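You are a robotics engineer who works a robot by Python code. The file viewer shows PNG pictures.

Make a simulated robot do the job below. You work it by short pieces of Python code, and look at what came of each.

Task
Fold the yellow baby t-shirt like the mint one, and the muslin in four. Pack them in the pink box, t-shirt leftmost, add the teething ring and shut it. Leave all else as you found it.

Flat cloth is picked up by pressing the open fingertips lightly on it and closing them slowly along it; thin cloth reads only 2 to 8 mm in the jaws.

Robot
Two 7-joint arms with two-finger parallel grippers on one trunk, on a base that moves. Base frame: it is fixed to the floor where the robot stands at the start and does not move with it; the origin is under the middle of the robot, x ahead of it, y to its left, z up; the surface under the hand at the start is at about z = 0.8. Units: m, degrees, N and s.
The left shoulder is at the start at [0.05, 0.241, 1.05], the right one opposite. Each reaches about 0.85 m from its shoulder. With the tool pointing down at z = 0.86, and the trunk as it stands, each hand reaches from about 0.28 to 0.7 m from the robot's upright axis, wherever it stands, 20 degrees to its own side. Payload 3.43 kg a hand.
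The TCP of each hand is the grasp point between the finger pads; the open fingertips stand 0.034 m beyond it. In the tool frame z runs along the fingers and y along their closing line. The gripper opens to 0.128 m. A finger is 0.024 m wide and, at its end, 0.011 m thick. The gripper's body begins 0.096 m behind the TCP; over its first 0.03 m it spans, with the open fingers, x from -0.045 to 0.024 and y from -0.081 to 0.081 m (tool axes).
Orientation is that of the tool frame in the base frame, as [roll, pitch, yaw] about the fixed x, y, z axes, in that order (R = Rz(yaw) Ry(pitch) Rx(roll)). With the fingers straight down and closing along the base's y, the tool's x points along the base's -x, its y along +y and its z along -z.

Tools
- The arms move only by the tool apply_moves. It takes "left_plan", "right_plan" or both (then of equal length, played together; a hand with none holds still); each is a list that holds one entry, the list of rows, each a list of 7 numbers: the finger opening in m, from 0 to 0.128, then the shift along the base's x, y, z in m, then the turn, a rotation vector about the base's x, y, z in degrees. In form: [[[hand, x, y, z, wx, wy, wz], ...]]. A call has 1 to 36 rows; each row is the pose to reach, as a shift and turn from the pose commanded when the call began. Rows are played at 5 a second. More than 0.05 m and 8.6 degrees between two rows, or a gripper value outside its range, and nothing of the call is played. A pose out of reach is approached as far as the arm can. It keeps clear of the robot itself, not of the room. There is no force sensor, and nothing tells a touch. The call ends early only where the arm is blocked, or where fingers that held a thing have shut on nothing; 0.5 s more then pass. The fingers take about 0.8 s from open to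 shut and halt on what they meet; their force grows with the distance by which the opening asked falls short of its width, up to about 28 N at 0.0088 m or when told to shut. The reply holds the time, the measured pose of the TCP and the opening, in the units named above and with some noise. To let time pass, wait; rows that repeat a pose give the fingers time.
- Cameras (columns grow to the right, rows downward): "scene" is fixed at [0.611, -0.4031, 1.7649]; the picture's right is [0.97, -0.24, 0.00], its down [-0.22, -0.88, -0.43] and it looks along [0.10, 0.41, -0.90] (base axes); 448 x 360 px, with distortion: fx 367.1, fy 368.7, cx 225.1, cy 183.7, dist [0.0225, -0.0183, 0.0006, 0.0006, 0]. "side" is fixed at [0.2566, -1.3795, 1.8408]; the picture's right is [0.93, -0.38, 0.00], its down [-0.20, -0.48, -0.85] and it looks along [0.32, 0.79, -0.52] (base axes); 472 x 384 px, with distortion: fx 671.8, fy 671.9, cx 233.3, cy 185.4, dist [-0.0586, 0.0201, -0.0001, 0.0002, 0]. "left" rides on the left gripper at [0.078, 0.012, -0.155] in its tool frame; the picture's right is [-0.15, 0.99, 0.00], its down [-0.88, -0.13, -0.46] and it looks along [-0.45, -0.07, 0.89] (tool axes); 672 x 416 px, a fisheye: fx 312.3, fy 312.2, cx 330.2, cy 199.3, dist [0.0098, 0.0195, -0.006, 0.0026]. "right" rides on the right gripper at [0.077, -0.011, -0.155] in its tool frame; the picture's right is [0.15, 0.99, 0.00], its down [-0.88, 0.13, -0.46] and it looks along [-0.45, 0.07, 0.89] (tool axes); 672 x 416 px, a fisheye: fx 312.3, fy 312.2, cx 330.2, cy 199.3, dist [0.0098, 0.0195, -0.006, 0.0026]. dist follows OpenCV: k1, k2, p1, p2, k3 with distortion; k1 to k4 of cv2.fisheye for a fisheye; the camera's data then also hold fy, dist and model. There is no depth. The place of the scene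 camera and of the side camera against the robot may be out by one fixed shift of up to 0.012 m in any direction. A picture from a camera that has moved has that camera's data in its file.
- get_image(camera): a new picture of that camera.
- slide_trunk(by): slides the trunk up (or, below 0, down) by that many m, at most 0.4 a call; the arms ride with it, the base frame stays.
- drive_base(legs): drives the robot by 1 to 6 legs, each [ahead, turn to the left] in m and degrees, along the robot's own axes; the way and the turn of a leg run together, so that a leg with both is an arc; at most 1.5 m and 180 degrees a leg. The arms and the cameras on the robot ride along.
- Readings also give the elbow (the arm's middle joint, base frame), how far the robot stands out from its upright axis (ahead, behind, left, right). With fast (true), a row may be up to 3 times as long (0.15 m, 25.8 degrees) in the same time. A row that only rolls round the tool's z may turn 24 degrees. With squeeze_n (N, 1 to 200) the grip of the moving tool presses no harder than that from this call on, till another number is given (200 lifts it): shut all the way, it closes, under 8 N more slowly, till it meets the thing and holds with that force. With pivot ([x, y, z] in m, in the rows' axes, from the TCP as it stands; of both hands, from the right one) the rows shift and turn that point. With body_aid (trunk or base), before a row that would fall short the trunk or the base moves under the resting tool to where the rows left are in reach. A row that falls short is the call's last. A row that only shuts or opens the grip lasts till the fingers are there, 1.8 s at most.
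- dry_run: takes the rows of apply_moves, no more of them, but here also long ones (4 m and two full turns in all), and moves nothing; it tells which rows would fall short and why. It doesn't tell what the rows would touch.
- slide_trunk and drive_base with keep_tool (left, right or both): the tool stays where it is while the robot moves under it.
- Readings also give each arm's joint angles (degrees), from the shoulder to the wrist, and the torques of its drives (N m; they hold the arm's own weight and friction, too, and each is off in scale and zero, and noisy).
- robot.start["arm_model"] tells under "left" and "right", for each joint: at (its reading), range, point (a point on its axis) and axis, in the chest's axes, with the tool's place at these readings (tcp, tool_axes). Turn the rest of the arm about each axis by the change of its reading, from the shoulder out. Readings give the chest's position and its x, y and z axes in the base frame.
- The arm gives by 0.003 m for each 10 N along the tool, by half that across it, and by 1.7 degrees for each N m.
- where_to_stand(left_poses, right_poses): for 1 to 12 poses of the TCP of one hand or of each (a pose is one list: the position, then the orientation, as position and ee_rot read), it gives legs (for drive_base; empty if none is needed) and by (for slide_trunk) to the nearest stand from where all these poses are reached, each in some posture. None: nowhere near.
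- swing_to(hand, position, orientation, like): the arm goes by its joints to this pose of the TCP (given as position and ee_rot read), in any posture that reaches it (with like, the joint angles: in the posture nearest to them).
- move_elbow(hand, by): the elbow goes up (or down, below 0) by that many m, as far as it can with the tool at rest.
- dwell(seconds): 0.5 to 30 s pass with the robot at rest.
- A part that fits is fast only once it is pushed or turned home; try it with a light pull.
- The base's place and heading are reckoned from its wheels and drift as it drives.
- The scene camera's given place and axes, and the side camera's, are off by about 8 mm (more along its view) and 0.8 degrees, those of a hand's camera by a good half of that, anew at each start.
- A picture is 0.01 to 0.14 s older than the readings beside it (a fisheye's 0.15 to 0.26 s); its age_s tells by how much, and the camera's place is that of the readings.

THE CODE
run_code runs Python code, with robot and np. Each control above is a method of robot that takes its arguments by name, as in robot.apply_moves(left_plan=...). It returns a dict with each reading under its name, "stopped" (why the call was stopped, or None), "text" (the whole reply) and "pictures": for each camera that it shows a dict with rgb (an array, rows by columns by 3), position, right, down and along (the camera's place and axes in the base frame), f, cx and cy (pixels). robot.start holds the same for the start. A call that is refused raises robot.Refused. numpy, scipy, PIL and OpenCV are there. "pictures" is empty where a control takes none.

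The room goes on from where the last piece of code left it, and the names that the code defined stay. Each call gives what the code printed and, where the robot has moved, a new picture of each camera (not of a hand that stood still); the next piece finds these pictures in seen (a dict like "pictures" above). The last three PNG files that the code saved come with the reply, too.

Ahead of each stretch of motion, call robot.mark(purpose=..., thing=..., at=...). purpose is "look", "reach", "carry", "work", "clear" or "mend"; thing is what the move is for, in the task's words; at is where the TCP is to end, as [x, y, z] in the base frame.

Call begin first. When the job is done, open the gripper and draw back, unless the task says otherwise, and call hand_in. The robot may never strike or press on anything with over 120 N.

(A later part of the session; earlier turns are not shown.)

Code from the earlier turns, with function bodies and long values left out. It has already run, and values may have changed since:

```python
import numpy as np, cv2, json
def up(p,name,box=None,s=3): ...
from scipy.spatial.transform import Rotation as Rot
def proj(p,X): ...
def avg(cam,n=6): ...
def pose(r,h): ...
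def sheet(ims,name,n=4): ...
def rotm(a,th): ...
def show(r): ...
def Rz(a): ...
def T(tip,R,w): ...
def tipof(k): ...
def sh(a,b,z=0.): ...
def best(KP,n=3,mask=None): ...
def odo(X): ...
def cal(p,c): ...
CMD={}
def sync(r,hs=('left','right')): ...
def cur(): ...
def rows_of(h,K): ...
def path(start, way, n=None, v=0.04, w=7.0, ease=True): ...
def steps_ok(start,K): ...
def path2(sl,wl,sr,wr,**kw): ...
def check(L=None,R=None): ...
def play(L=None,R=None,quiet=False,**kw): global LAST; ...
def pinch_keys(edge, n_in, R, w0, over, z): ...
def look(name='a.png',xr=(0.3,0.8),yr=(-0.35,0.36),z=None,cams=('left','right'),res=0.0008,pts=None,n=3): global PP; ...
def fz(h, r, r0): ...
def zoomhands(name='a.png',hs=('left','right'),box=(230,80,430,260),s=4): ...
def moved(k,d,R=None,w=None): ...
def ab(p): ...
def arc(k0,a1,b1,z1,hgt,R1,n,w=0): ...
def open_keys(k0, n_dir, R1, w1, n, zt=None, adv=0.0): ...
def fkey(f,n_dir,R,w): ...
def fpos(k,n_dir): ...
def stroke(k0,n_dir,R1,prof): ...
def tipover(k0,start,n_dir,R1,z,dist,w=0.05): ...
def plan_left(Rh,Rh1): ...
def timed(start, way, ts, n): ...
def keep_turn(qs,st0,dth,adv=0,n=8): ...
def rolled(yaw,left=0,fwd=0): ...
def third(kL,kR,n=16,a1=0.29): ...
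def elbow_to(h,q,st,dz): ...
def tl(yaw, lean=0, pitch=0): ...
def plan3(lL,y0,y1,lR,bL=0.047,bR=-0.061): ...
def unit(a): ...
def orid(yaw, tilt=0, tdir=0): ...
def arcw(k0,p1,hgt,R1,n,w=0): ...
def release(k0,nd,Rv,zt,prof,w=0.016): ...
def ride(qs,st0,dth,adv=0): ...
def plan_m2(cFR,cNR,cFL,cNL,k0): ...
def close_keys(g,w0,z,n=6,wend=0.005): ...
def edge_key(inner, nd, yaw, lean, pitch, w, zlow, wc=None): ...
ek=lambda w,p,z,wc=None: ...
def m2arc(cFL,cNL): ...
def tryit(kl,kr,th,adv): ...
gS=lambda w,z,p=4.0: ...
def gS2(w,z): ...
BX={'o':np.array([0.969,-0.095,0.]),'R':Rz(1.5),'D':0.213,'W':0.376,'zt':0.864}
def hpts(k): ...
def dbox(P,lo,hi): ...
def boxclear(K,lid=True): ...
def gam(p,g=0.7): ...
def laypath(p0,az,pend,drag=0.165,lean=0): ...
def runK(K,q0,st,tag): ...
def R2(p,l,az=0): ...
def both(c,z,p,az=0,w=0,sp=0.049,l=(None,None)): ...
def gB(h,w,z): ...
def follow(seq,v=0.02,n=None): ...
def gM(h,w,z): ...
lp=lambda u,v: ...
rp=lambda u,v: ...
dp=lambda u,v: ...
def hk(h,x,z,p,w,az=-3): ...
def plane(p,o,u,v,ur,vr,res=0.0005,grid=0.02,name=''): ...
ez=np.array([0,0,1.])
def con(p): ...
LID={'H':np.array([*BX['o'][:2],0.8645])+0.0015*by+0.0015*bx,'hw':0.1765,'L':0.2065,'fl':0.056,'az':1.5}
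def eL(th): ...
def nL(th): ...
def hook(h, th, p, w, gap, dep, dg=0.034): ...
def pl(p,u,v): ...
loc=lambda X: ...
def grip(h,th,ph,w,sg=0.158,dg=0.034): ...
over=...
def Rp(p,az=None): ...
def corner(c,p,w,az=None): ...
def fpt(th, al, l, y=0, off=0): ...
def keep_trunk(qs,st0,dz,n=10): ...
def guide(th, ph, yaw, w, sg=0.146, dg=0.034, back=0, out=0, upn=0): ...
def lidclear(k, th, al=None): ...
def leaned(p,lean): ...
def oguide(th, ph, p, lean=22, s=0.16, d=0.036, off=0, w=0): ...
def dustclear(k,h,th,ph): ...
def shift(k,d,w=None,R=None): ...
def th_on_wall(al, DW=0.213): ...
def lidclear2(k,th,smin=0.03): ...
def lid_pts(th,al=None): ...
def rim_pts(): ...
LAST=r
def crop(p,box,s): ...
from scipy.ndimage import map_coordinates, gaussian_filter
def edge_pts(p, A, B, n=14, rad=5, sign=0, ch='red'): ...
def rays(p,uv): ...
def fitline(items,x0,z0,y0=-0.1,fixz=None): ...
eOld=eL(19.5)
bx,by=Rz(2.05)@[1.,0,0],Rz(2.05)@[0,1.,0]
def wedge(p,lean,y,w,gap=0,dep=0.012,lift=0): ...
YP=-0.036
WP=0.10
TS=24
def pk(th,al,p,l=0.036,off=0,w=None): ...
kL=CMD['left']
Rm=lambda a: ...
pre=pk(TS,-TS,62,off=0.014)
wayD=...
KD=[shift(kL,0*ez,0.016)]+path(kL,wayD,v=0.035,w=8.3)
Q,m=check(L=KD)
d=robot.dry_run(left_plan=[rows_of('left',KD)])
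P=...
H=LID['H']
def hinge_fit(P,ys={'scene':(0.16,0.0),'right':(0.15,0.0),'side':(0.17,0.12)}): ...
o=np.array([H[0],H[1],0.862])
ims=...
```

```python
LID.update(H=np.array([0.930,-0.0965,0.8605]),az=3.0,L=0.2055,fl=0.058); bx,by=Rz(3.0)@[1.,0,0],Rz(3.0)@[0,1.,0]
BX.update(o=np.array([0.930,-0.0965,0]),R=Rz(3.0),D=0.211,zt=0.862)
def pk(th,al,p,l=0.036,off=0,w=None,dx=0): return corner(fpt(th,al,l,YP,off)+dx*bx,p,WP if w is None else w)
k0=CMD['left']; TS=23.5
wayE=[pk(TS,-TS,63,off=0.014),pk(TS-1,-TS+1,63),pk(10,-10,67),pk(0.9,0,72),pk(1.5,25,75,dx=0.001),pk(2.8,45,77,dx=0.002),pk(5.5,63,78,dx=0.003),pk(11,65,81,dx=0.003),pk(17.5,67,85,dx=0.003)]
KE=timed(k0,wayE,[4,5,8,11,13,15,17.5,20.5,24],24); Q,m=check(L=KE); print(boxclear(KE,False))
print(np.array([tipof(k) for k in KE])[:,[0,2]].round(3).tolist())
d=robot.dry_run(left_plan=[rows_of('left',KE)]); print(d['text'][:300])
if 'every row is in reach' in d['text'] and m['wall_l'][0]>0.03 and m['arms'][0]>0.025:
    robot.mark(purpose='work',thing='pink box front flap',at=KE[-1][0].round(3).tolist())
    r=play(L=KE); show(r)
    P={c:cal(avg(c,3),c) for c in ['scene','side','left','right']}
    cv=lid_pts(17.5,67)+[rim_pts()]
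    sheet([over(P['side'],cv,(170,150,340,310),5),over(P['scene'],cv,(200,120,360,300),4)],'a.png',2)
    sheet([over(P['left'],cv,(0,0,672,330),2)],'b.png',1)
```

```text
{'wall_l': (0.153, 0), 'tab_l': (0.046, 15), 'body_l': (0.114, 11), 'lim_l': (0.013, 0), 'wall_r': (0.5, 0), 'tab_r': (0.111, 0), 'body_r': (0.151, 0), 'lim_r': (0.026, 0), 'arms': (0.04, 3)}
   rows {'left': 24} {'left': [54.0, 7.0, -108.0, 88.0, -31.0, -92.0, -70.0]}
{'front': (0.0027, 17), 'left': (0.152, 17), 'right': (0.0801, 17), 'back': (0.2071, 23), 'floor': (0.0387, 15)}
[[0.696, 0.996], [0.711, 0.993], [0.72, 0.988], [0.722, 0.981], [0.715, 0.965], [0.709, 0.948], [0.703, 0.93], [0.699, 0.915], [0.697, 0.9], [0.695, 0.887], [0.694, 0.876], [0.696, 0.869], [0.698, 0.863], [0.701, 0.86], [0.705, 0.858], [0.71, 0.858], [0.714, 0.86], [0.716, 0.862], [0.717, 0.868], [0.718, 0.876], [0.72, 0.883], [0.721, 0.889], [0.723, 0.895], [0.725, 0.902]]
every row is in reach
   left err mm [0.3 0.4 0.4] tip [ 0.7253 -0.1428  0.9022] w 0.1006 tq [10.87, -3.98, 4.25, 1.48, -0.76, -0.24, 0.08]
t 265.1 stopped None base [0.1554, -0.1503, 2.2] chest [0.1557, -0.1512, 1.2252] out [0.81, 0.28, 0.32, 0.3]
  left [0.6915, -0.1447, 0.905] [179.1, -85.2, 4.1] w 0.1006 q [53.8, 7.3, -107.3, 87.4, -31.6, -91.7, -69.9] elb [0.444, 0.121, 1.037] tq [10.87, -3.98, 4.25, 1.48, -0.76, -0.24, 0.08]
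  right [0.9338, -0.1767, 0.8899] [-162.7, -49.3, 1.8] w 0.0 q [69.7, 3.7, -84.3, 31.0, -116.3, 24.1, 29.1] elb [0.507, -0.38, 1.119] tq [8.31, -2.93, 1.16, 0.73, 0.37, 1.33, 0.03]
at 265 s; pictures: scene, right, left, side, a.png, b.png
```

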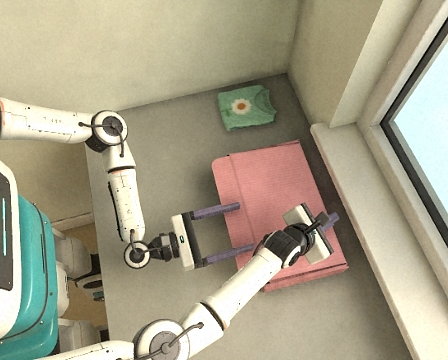

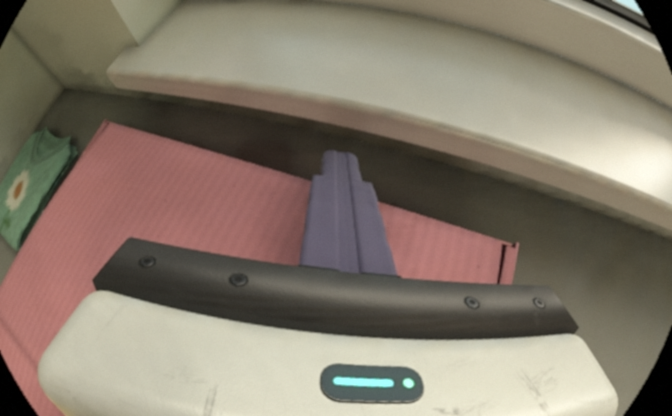

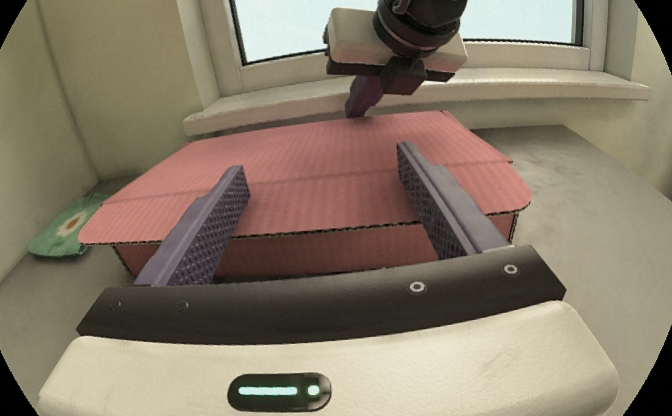

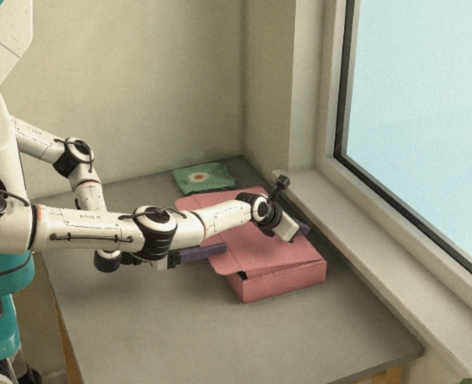

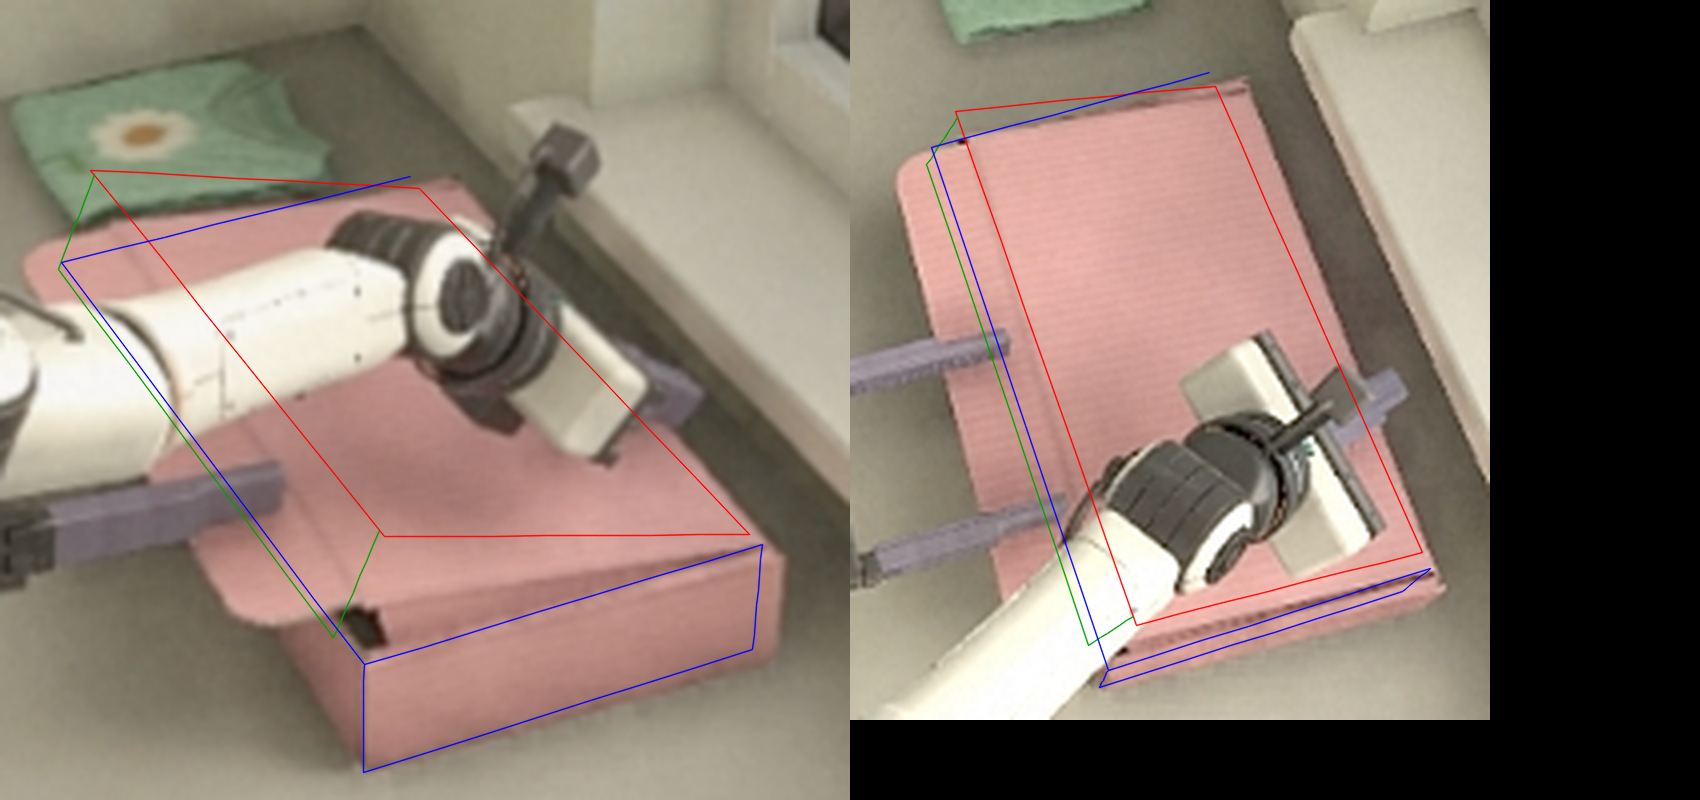

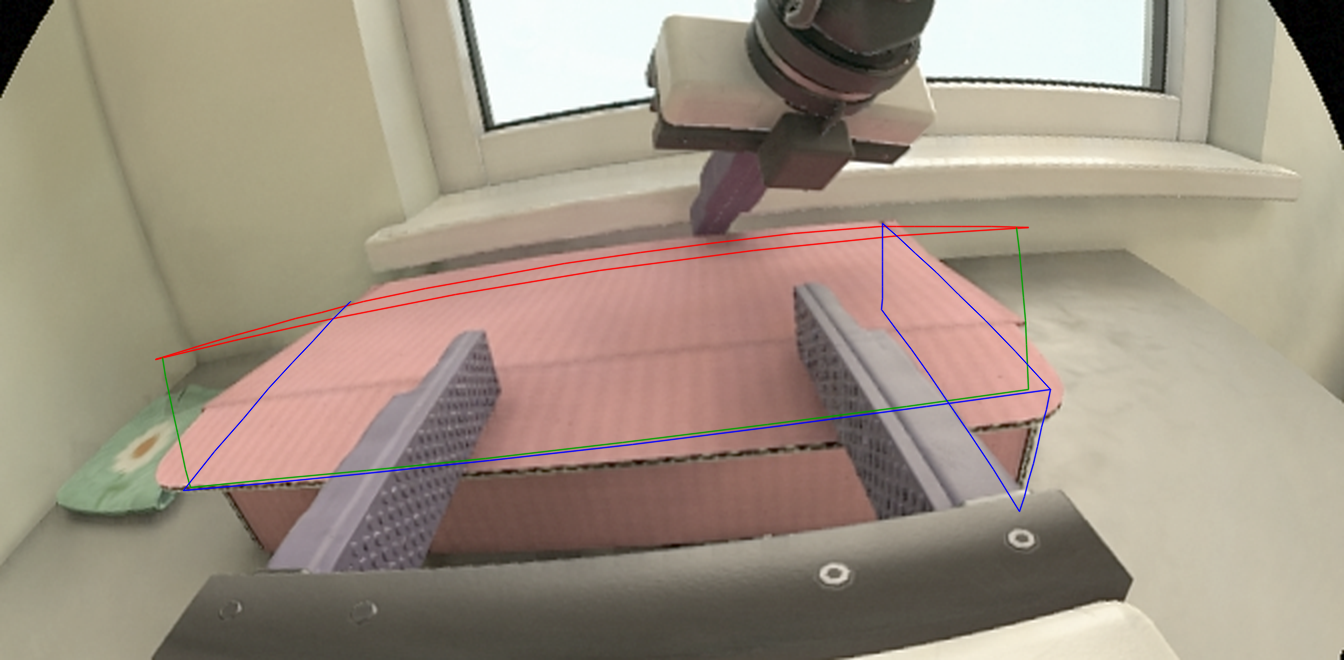

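```python
H=LID['H']; r_prev=None
Hn=H+0.011*bx
it=[(P['scene'],edge_pts(P['scene'],Hn+0.16*by+0.005*bx,Hn+0.0*by,rad=7)),(P['right'],edge_pts(P['right'],Hn+0.15*by+0.005*bx,Hn,rad=12)),(P['right'],edge_pts(P['right'],Hn-0.11*by,Hn-0.165*by,rad=12))]
print('hinge scene',fitline(it[:1],0.93,0.86,fixz=0.8605),'right',fitline(it[1:],0.93,0.86,fixz=0.8605))
up(gam(P['left']),'a.png',(60,90,560,300),3)
sheet([crop(P['side'],(170,230,340,310),6),crop(P['scene'],(205,135,285,215),6)],'b.png',2)
up(gam(P['right']),'c.png',(60,0,672,300),2.5)
```

```text
hinge scene (array([0.9434, 0.86  , 0.0235]), [-0.0]) right (array([ 0.9462,  0.8603, -0.0177]), [-0.0, 0.0])
at 265 s; pictures: a.png, c.png
```

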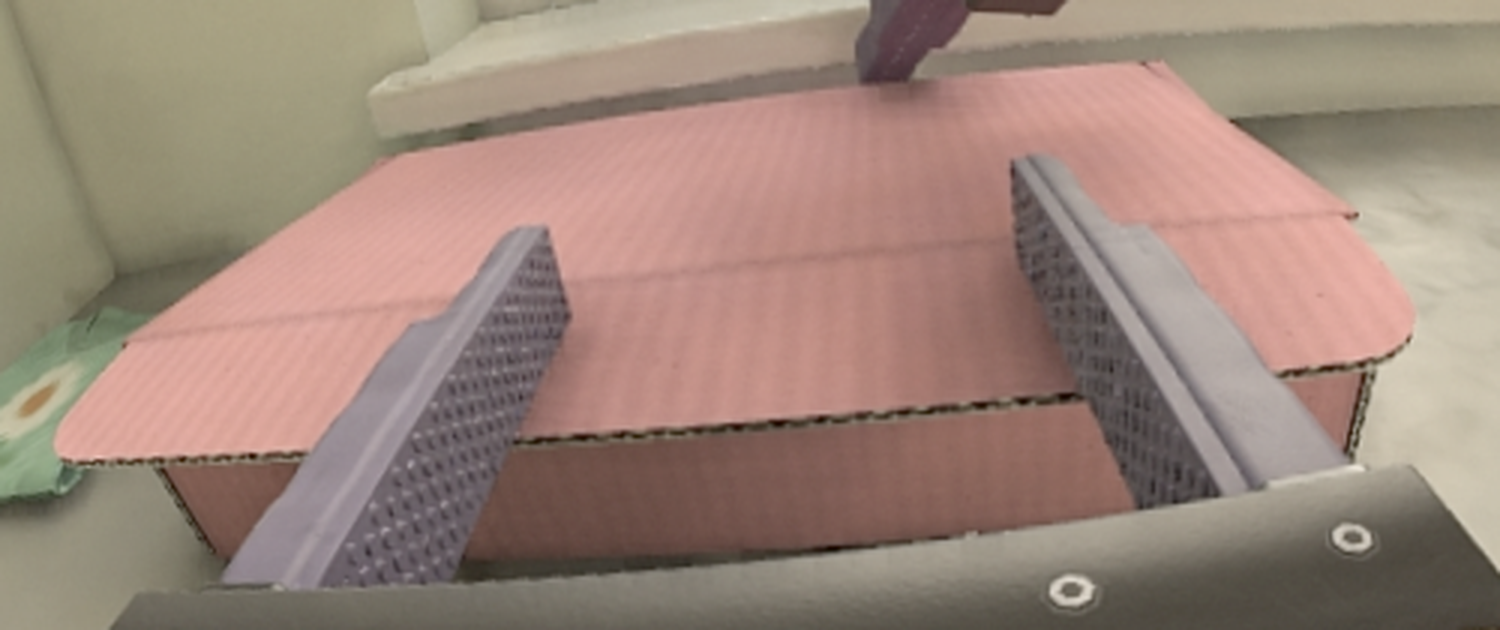

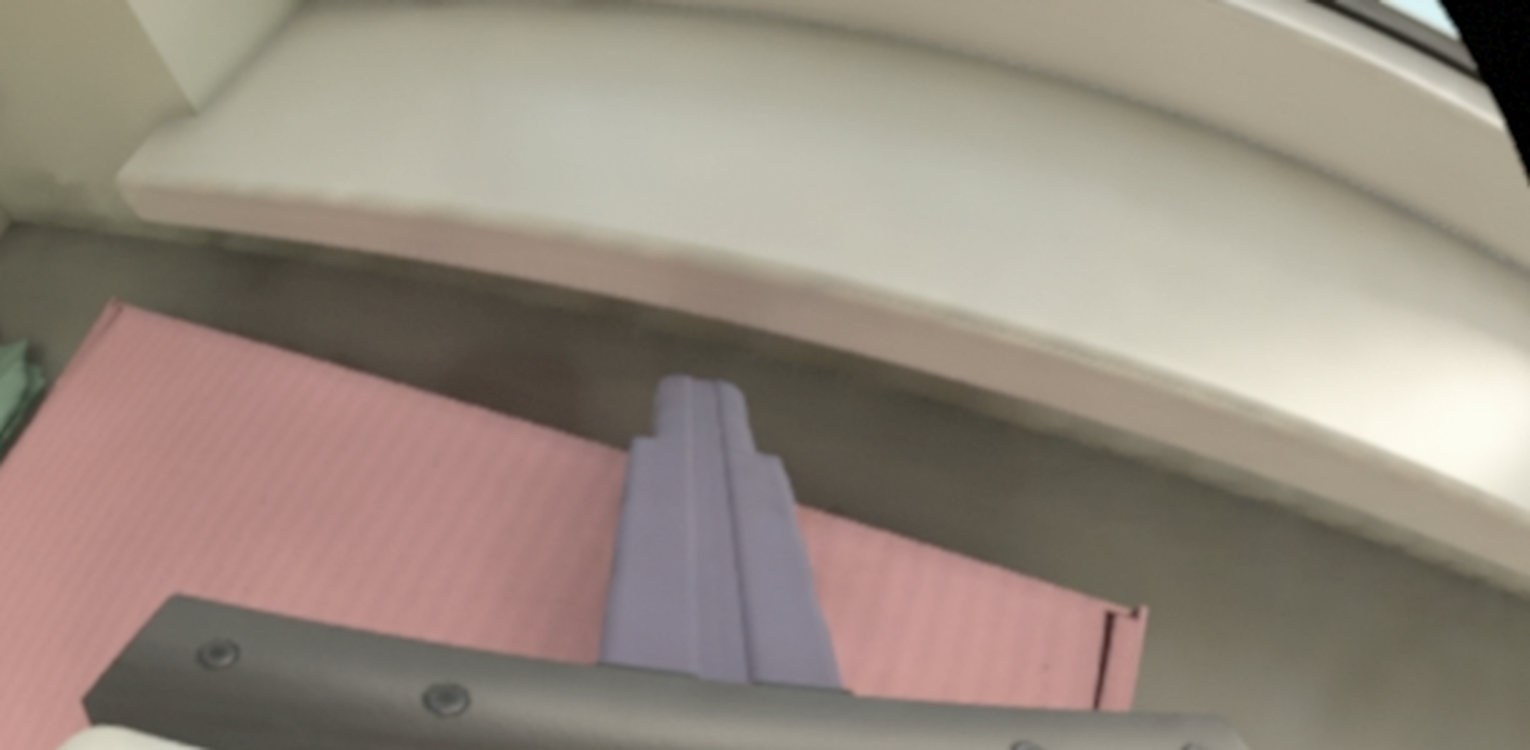

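```python
Y=np.array([0,1.,0])
def tri_line(X0,segs,ch='red'):
    it=[(P[c],edge_pts(P[c],X0+a*Y,X0+b*Y,rad=rad,ch=ch)) for c,a,b,rad in segs]
    return fitline(it,X0[0],X0[2]),it
# flap edge
(fe,it)=tri_line(np.array([0.683,-0.1,0.882]),[('scene',0.13,0.04,6),('left',0.0,-0.06,14),('left',0.14,0.09,10)]); print('flap edge',fe)
# crease (dark line) by darkest sample
def dark_pts(p,A,B,n=12,rad=8):
    g=gaussian_filter(p['rgb'].astype(float).mean(2),0.7); out=[]
    for t in np.linspace(0,1,n):
        X=A+(B-A)*t; u,u2=proj(p,np.array([X,X+(B-A)*0.01])); d=(u2-u)/np.linalg.norm(u2-u); nn=np.array([-d[1],d[0]]); s=np.arange(-rad,rad+0.01,0.1)
        v=np.mean([map_coordinates(g,[u[1]+s*nn[1]+k*d[1],u[0]+s*nn[0]+k*d[0]],order=1) for k in range(-4,5)],0); v=v-np.polyval(np.polyfit(s,v,1),s); out.append(u+s[np.argmin(v)]*nn)
    return np.array(out)
C0=np.array([0.739,-0.1,0.880])
print('crease',fitline([(P['scene'],dark_pts(P['scene'],C0+0.15*Y,C0-0.06*Y,rad=5)),(P['left'],dark_pts(P['left'],C0+0.0*Y,C0-0.07*Y,rad=10)),(P['left'],dark_pts(P['left'],C0+0.15*Y,C0+0.08*Y,rad=8))],0.739,0.88))
ims=[plane(gam(P[c]),[xs,0,0],[0,1,0],[0,0,1],(0.05,-0.3),(0.92,0.84),0.0004,0.01) for xs in(0.98,0.995) for c in('left','right','side')]
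sheet(ims,'a.png',1)
```

```text
flap edge (array([ 0.676 ,  0.8897, -0.1754]), [-0.0, -0.0, 0.0])
crease (array([ 0.7334,  0.8906, -0.0759]), [-0.0, 0.1, -0.1])
at 265 s; pictures: a.png
```

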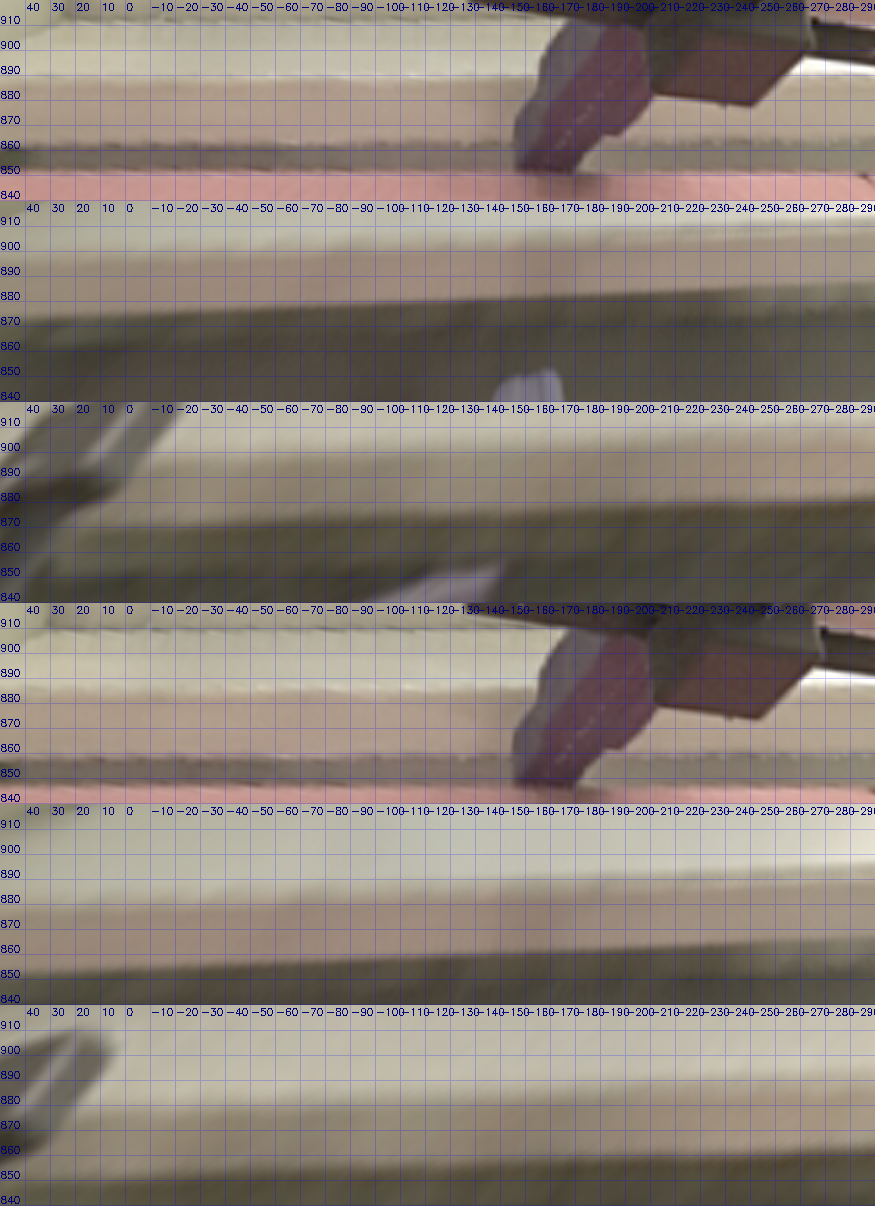

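```python
r0R={'right_joint torques':[14.24,-1.4,2.87,0.37,-0.09,-0.3,0.1]}
print('force on right tip',fz('right',LAST,r0R),'tip err',(tipof((*pose(LAST,'right'),0))-tipof(CMD['right'])).round(4))
LID.update(H=np.array([0.9443,-0.098,0.8605]),az=0.0); bx,by=np.array([1.,0,0]),np.array([0,1.,0])
BX.update(o=np.array([0.9443,-0.098,0]),R=np.eye(3))
def preload(k,across,along=0):
    # aim the tool past its resting place: turned down about the wrist, and pushed along itself
    Wp=tipof(k)-0.294*k[1][:,2]; Rr=rotm(k[1][:,1],np.radians(1))
    s=1 if ((Rr@k[1][:,2])-k[1][:,2])@k[1][:,0]<0 else -1
    Rr=rotm(k[1][:,1],s*0.8*across/0.294); R=Rr@k[1]
    return T(Wp+0.294*R[:,2]-0.2*across*k[1][:,0]+along*k[1][:,2],R,k[2])
YH=-0.068
kW=wedge(50,18,YH,0,dep=0.013)
kR0=CMD['right']
KRs=[preload(kW,0.005,0.002),preload(kW,0.013,0.004),preload(kW,0.014,0.002)]
print(np.array([tipof(k) for k in [kR0,kW]+KRs]).round(4), 'max x',hpts(kW)[:,0].max().round(3),[(t,round(float(lidclear2(kW,t)),4)) for t in(18,20,21,22,23)])
YP=-0.060; WP=0.10; LC=0.041
def pk(th,al,p,l=None,off=0,w=None,dx=0,ut=0): return corner(fpt(th,al,LC if l is None else l,YP,off)+dx*bx-ut*eL(-al),p,WP if w is None else w)
k0=CMD['left']
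wayE=[shift(k0,np.array([-0.018,-0.008,0.004]),R=Rp(76)),pk(7,2,61,off=0.008),pk(1.5,10,58,off=-0.001),pk(1.5,25,58,off=-0.003),pk(2.8,45,61,off=-0.004),pk(5.5,63,75,off=-0.003,dx=0.001)]
n=16
KE=timed(k0,wayE,[2,5,8,10,12.5,16],n); KR=timed(kR0,KRs,[3,5,7],n); Q,m=check(KE,KR); print(boxclear(KE,False))
print(np.array([tipof(k) for k in KE])[:,[0,2]].round(3).tolist())
d=robot.dry_run(left_plan=[rows_of('left',KE)],right_plan=[rows_of('right',KR)]); print(d['text'][:300])
cv=lid_pts(7,2)+[rim_pts()]
sheet([over(P['side'],cv,(170,150,340,310),5),over(P['scene'],cv,(200,120,360,300),4)],'a.png',2)
sheet([over(P['left'],cv,(0,60,672,300),2)],'b.png',1)
```

```text
force on right tip [ 2.2 -1.7  6.9] tip err [ 0.0031 -0.0005  0.0067]
[[ 0.9549 -0.1653  0.862 ]
 [ 0.9625 -0.166   0.8618]
 [ 0.9607 -0.1654  0.8568]
 [ 0.9569 -0.1648  0.8495]
 [ 0.9548 -0.1654  0.85  ]] max x 0.973 [(18, 0.0059), (20, 0.0022), (21, 0.0003), (22, -0.0009), (23, -0.0008)]
   {'wall_l': (0.162, 4), 'tab_l': (0.048, 15), 'body_l': (0.123, 1), 'lim_l': (0.023, 0), 'wall_r': (0.498, 4), 'tab_r': (0.098, 4), 'body_r': (0.141, 4), 'lim_r': (0.021, 4), 'arms': (0.061, 4)}
   rows {'left': 16, 'right': 16} {'left': [52.0, 7.0, -105.0, 86.0, -24.0, -83.0, -72.0], 'right': [68.0, 1.0, -83.0, 26.0, -113.0, 23.0, 25.0]}
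{'front': (0.003, 14), 'left': (0.1702, 0), 'right': (0.0562, 14), 'back': (0.2114, 15), 'floor': (0.0374, 12)}
[[0.713, 0.904], [0.707, 0.906], [0.706, 0.905], [0.705, 0.905], [0.705, 0.904], [0.705, 0.896], [0.705, 0.881], [0.705, 0.869], [0.706, 0.862], [0.709, 0.857], [0.712, 0.853], [0.716, 0.851], [0.719, 0.85], [0.722, 0.85], [0.725, 0.852], [0.727, 0.854]]
every row is in reach
at 265 s; pictures: scene, side, a.png, b.png
```

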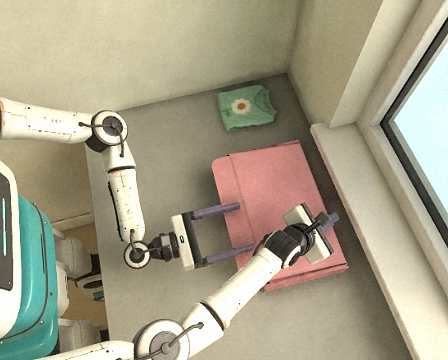

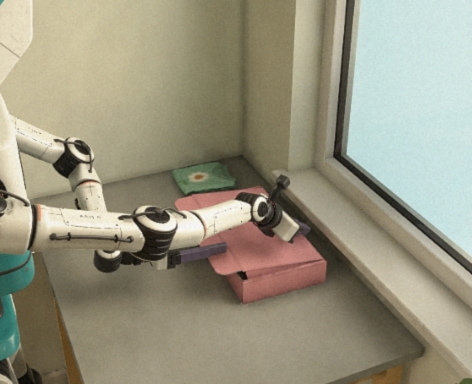

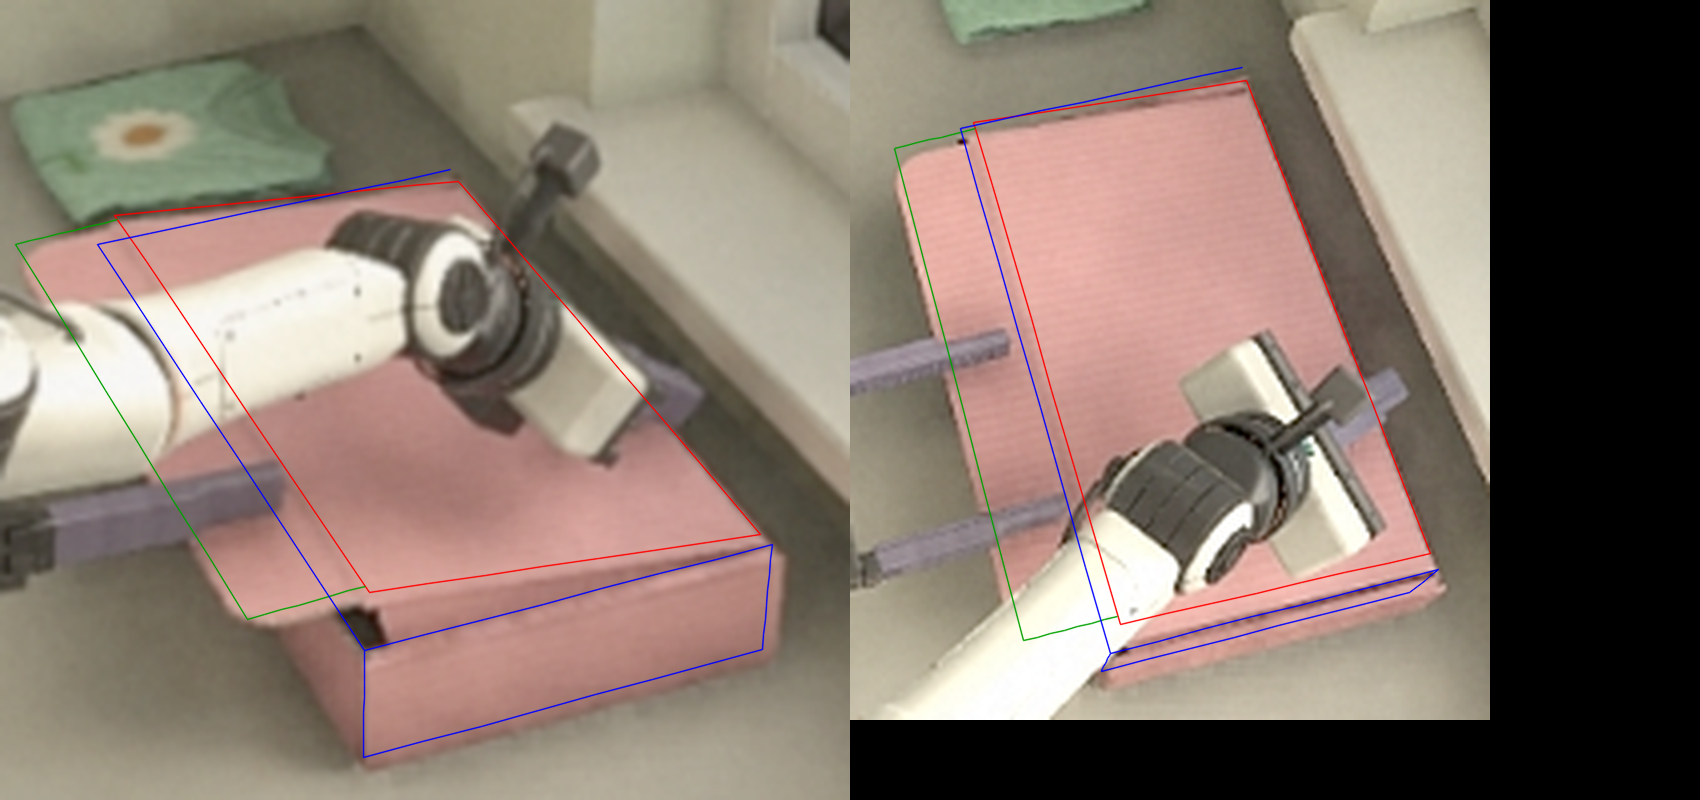

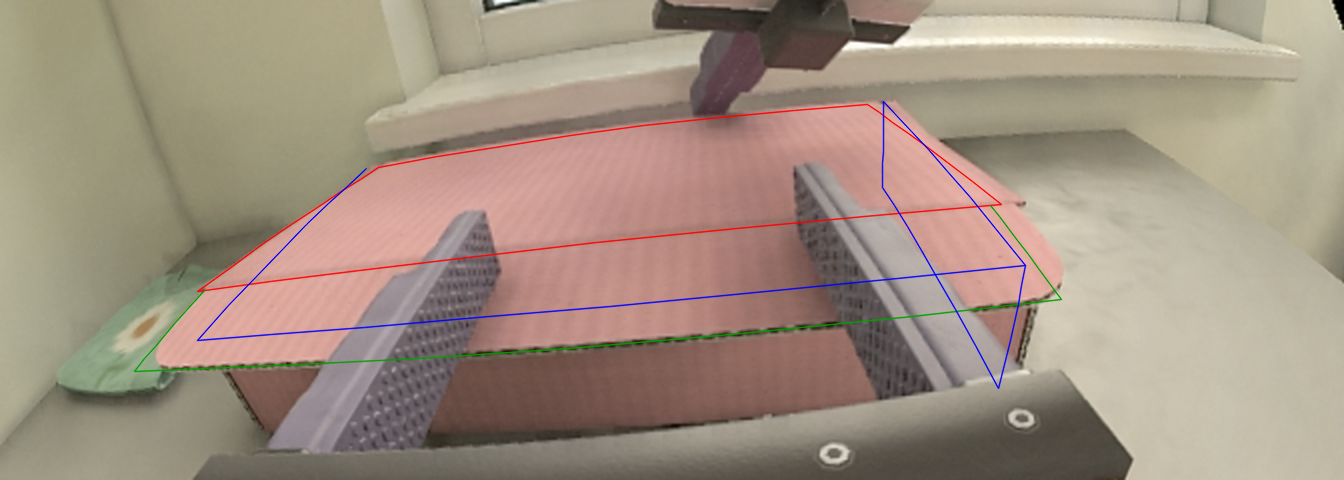

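```python
LID['H']=np.array([0.9443,-0.108,0.8605]); BX['o']=np.array([0.9443,-0.108,0]); YH=-0.058; YP=-0.054
kW=wedge(49.5,18,YH,0,dep=0.014)
KRs=[preload(kW,0.006,0.003),preload(kW,0.014,0.005),preload(kW,0.015,0.003)]
wayE=[shift(k0,np.array([-0.018,-0.008,0.004]),R=Rp(76)),pk(7,2,61,off=0.008),pk(1.5,10,58,off=-0.001),pk(1.5,25,58,off=-0.003),pk(2.8,45,61,off=-0.004),pk(5.5,63,75,off=-0.003,dx=0.001)]
n=16
KE=timed(k0,wayE,[2,5,8,10,12.5,16],n); KR=timed(kR0,KRs,[3,5,7],n); Q,m=check(KE,KR)
d=robot.dry_run(left_plan=[rows_of('left',KE)],right_plan=[rows_of('right',KR)]); print(d['text'][:300])
rB=LAST
def views(th,al):
    global P
    P={c:cal(avg(c,3),c) for c in ['scene','side','left','right']}
    cv=lid_pts(th,al)+[rim_pts()]
    sheet([over(P['side'],cv,(170,150,340,310),5),over(P['scene'],cv,(200,120,360,300),4)],'a.png',2)
    sheet([over(P['left'],cv,(0,40,672,300),2),crop(P['left'],(0,40,672,300),2)],'b.png',1)
def terr(h): return ((tipof((*pose(LAST,h),0))-tipof(CMD[h]))*1000).round(1)
if 'every row is in reach' in d['text']:
    robot.mark(purpose='mend',thing='pink box front flap',at=KE[-1][0].round(3).tolist())
    r=play(KE,KR); show(r); print('tip err',terr('left'),terr('right'),'F',fz('left',r,rB),fz('right',r,r0R))
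    views(5.5,63)
```

```text
{'wall_l': (0.164, 1), 'tab_l': (0.048, 15), 'body_l': (0.123, 1), 'lim_l': (0.023, 0), 'wall_r': (0.498, 4), 'tab_r': (0.097, 4), 'body_r': (0.136, 4), 'lim_r': (0.018, 4), 'arms': (0.057, 4)}
   rows {'left': 16, 'right': 16} {'left': [52.0, 7.0, -105.0, 85.0, -24.0, -83.0, -72.0], 'right': [68.0, -1.0, -82.0, 23.0, -110.0, 24.0, 21.0]}
every row is in reach
   left err mm [-12.5  -1.1   2.9] tip [ 0.7143 -0.1633  0.8572] w 0.1003 tq [15.14, 1.54, 5.84, -3.19, -0.68, 0.94, 0.07]
   right err mm [ 4.6  0.9 13.5] tip [ 0.9608 -0.1641  0.8623] w 0.0 tq [2.52, -2.9, -1.0, 0.58, 0.53, 3.93, 0.07]
STOP/short: None time: 268.5
left_position: [0.6815, -0.1631, 0.8662]
left_ee_rot: [177.8, -74.6, 2.0]
left_gripper_width: 0.1003
left_joint angles: [52.0, 7.2, -104.6, 87.5, -24.1, -84.7, -72.8]
left_joint torques: [15.14, 1.54, 5.84, -3.19, -0.68, 0.94, 0.07]
left_elbow: [0.438, 0.12, 1.03]
right_position: [0.9364
t 268.5 stopped None base [0.1553, -0.1503, 2.2] chest [0.153, -0.1508, 1.2244] out [0.81, 0.28, 0.32, 0.29]
  left [0.6815, -0.1631, 0.8662] [177.8, -74.6, 2.0] w 0.1003 q [52.0, 7.2, -104.6, 87.5, -24.1, -84.7, -72.8] elb [0.438, 0.12, 1.03] tq [15.14, 1.54, 5.84, -3.19, -0.68, 0.94, 0.07]
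  right [0.9364, -0.1747, 0.8835] [-162.3, -49.2, 0.6] w 0.0 q [69.1, -0.1, -82.6, 23.7, -111.7, 22.7, 22.7] elb [0.505, -0.36, 1.116] tq [2.52, -2.9, -1.0, 0.58, 0.53, 3.93, 0.07]
t 268.5 stopped None base [0.1553, -0.1503, 2.2] chest [0.153, -0.1508, 1.2244] out [0.81, 0.28, 0.32, 0.29]
  left [0.6815, -0.1631, 0.8662] [177.8, -74.6, 2.0] w 0.1003 q [52.0, 7.2, -104.6, 87.5, -24.1, -84.7, -72.8] elb [0.438, 0.12, 1.03] tq [15.14, 1.54, 5.84, -3.19, -0.68, 0.94, 0.07]
  right [0.9364, -0.1747, 0.8835] [-162.3, -49.2, 0.6] w 0.0 q [69.1, -0.1, -82.6, 23.7, -111.7, 22.7, 22.7] elb [0.505, -0.36, 1.116] tq [2.52, -2.9, -1.0, 0.58, 0.53, 3.93, 0.07]
tip err [0. 0. 0.] [0. 0. 0.] F [-19.4   0.3   6.6] [15.3  1.7  8.6]
at 269 s; pictures: scene, right, left, side, a.png, b.png
```

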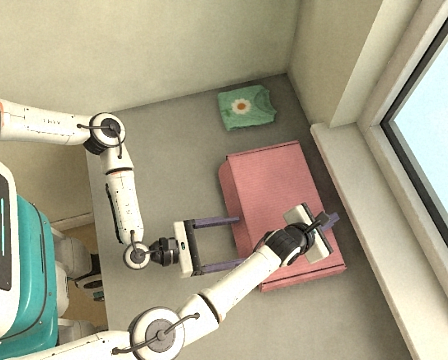

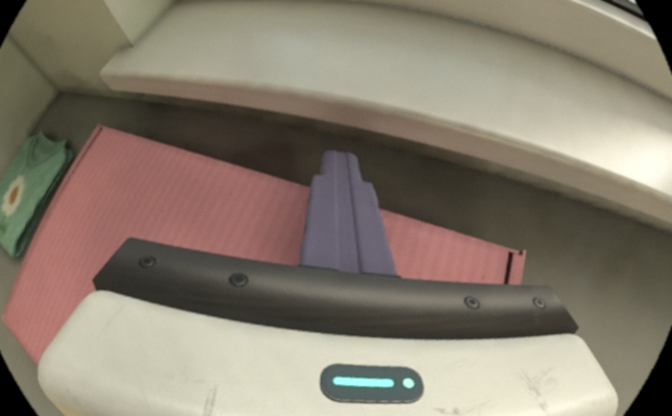

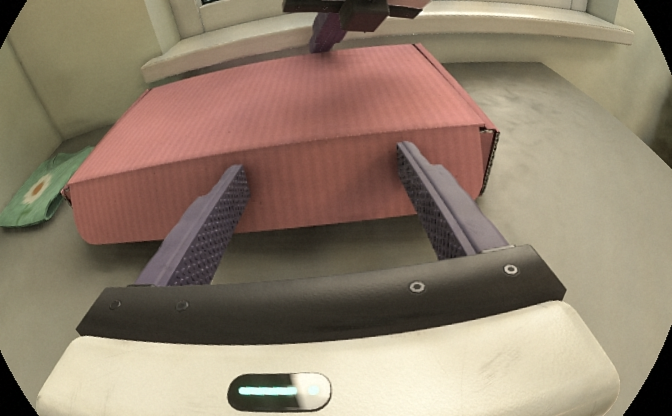

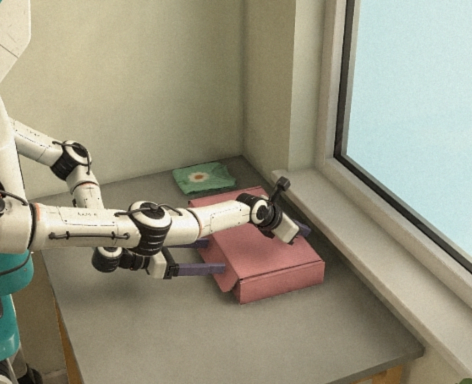

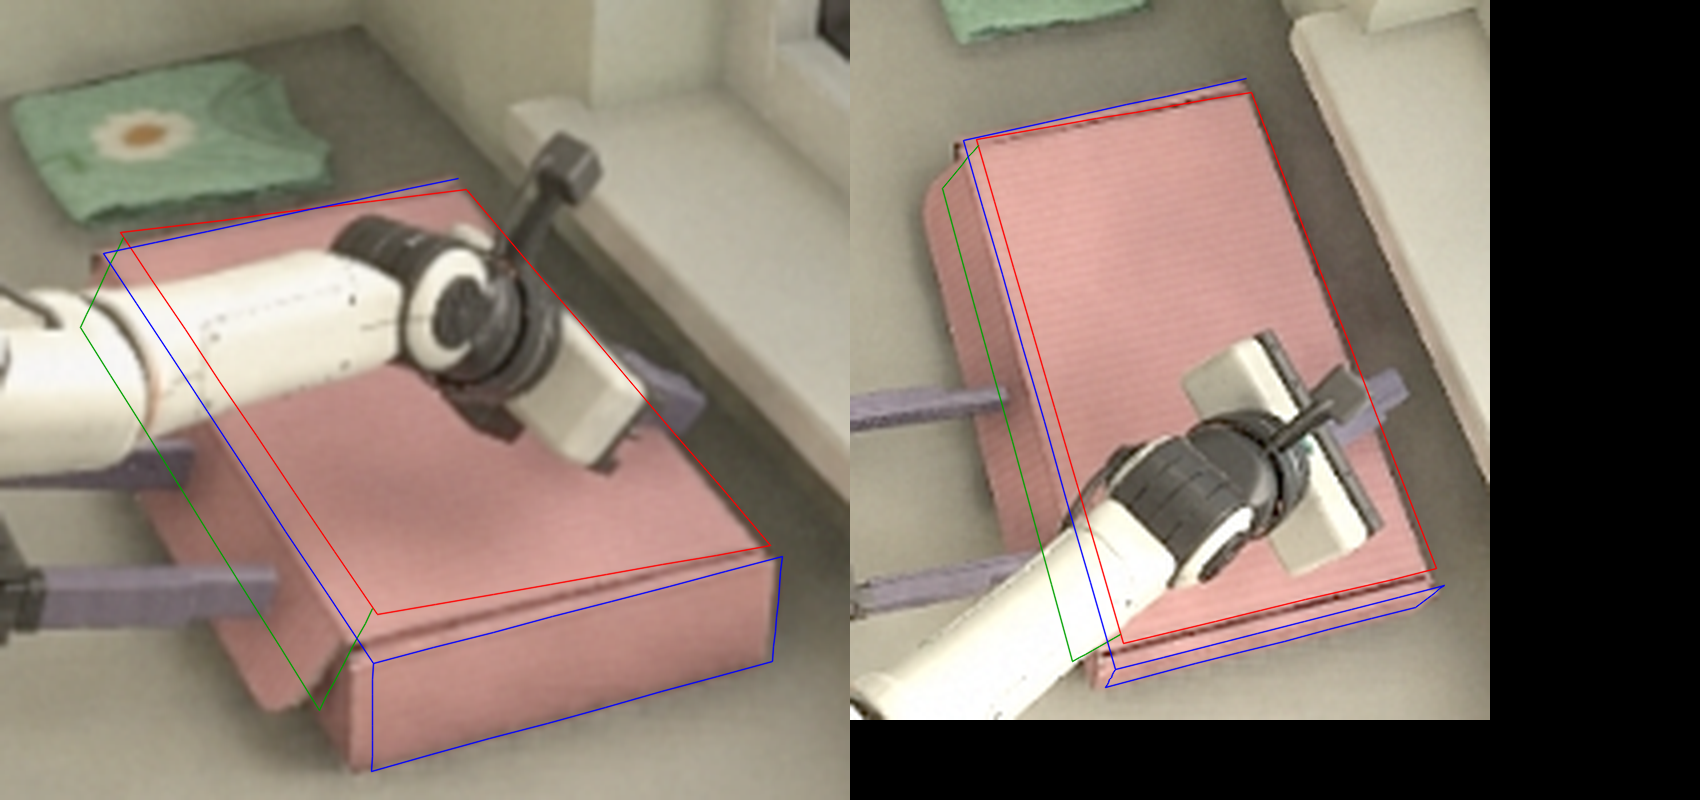

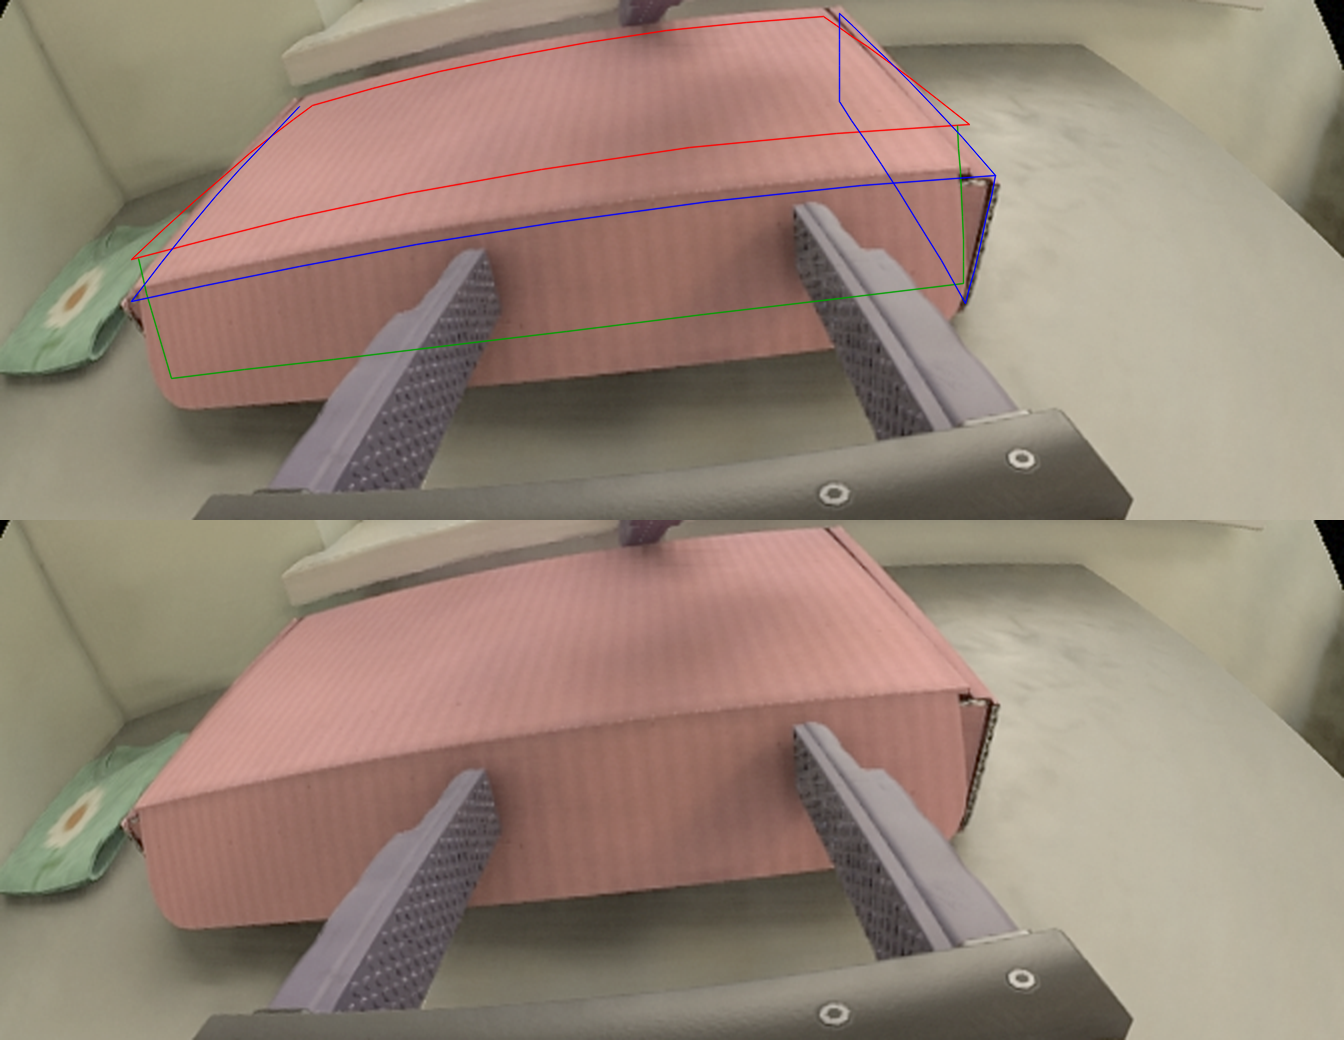

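```python
print(LAST['text'][-700:])
CMD['left']=KE[-1]; CMD['right']=KR[-1]
print('tip err',terr('left'),terr('right'))
Hn=LID['H']-0.002*bx
it=[(P['scene'],edge_pts(P['scene'],Hn+0.16*by,Hn+0.0*by,rad=6)),(P['right'],edge_pts(P['right'],Hn+0.15*by,Hn+0.01*by,rad=12)),(P['right'],edge_pts(P['right'],Hn-0.11*by,Hn-0.165*by,rad=12))]
print('hinge scene',fitline(it[:1],0.93,0.86,fixz=0.8605),'right',fitline(it[1:],0.93,0.86,fixz=0.8605))
(fe,it)=tri_line(np.array([0.699,-0.1,0.822]),[('scene',0.13,0.02,6),('left',-0.03,-0.08,14),('left',0.13,0.07,12)]); print('flap edge',fe)
k=(*pose(LAST,'left'),0.1); c=tipof(k)-0.012*k[1][:,0]; print('left lower corner',c.round(4),'upper',(c+0.024*k[1][:,0]).round(4))
sheet([crop(P['side'],(205,255,265,310),14),crop(P['left'],(440,105,520,205),8)],'a.png',2)
ims=[plane(gam(P['side']),[0,-0.283,0],[1,0,0],[0,0,1],(0.68,0.80),(0.89,0.79),0.00015,0.01)]
sheet(ims,'b.png',1)
```

```text
, 0.94, 0.07]
left_elbow: [0.438, 0.12, 1.03]
right_position: [0.9364, -0.1747, 0.8835]
right_ee_rot: [-162.3, -49.2, 0.6]
right_gripper_width: 0.0
right_joint angles: [69.1, -0.1, -82.6, 23.7, -111.7, 22.7, 22.7]
right_joint torques: [2.52, -2.9, -1.0, 0.58, 0.53, 3.93, 0.07]
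right_elbow: [0.505, -0.36, 1.116]
left joints allow a turn about the tool's z of: [130.0, -220.0]
right joints allow a turn about the tool's z of: [160.0, -200.0]
trunk travel left (down, up): [-0.396, 0.005]
robot x, y, heading: [0.1553, -0.1503, 2.2]
stands out: [0.81, 0.28, 0.32, 0.29]
chest position: [0.153, -0.1508, 1.2244]
chest axes: [[0.9994, 0.0353, 0.0037], [-0.0353, 0.9994, -0.0005], [-0.0037, 0.0004, 1.0]]
tip err [-12.5  -1.3   2.7] [ 5.3  1.  14.4]
hinge scene (array([ 0.9396, -3.8726, -0.5115]), [-0.0]) right (array([ 0.9424,  0.86  , -0.5794]), [-0.0, 0.0])
flap edge (array([ 0.6929,  0.8267, -0.6402]), [-0.0, 0.0, -0.0])
left lower corner [ 0.7111 -0.1634  0.8456] upper [ 0.7175 -0.1632  0.8687]
at 269 s; pictures: a.png, b.png
```

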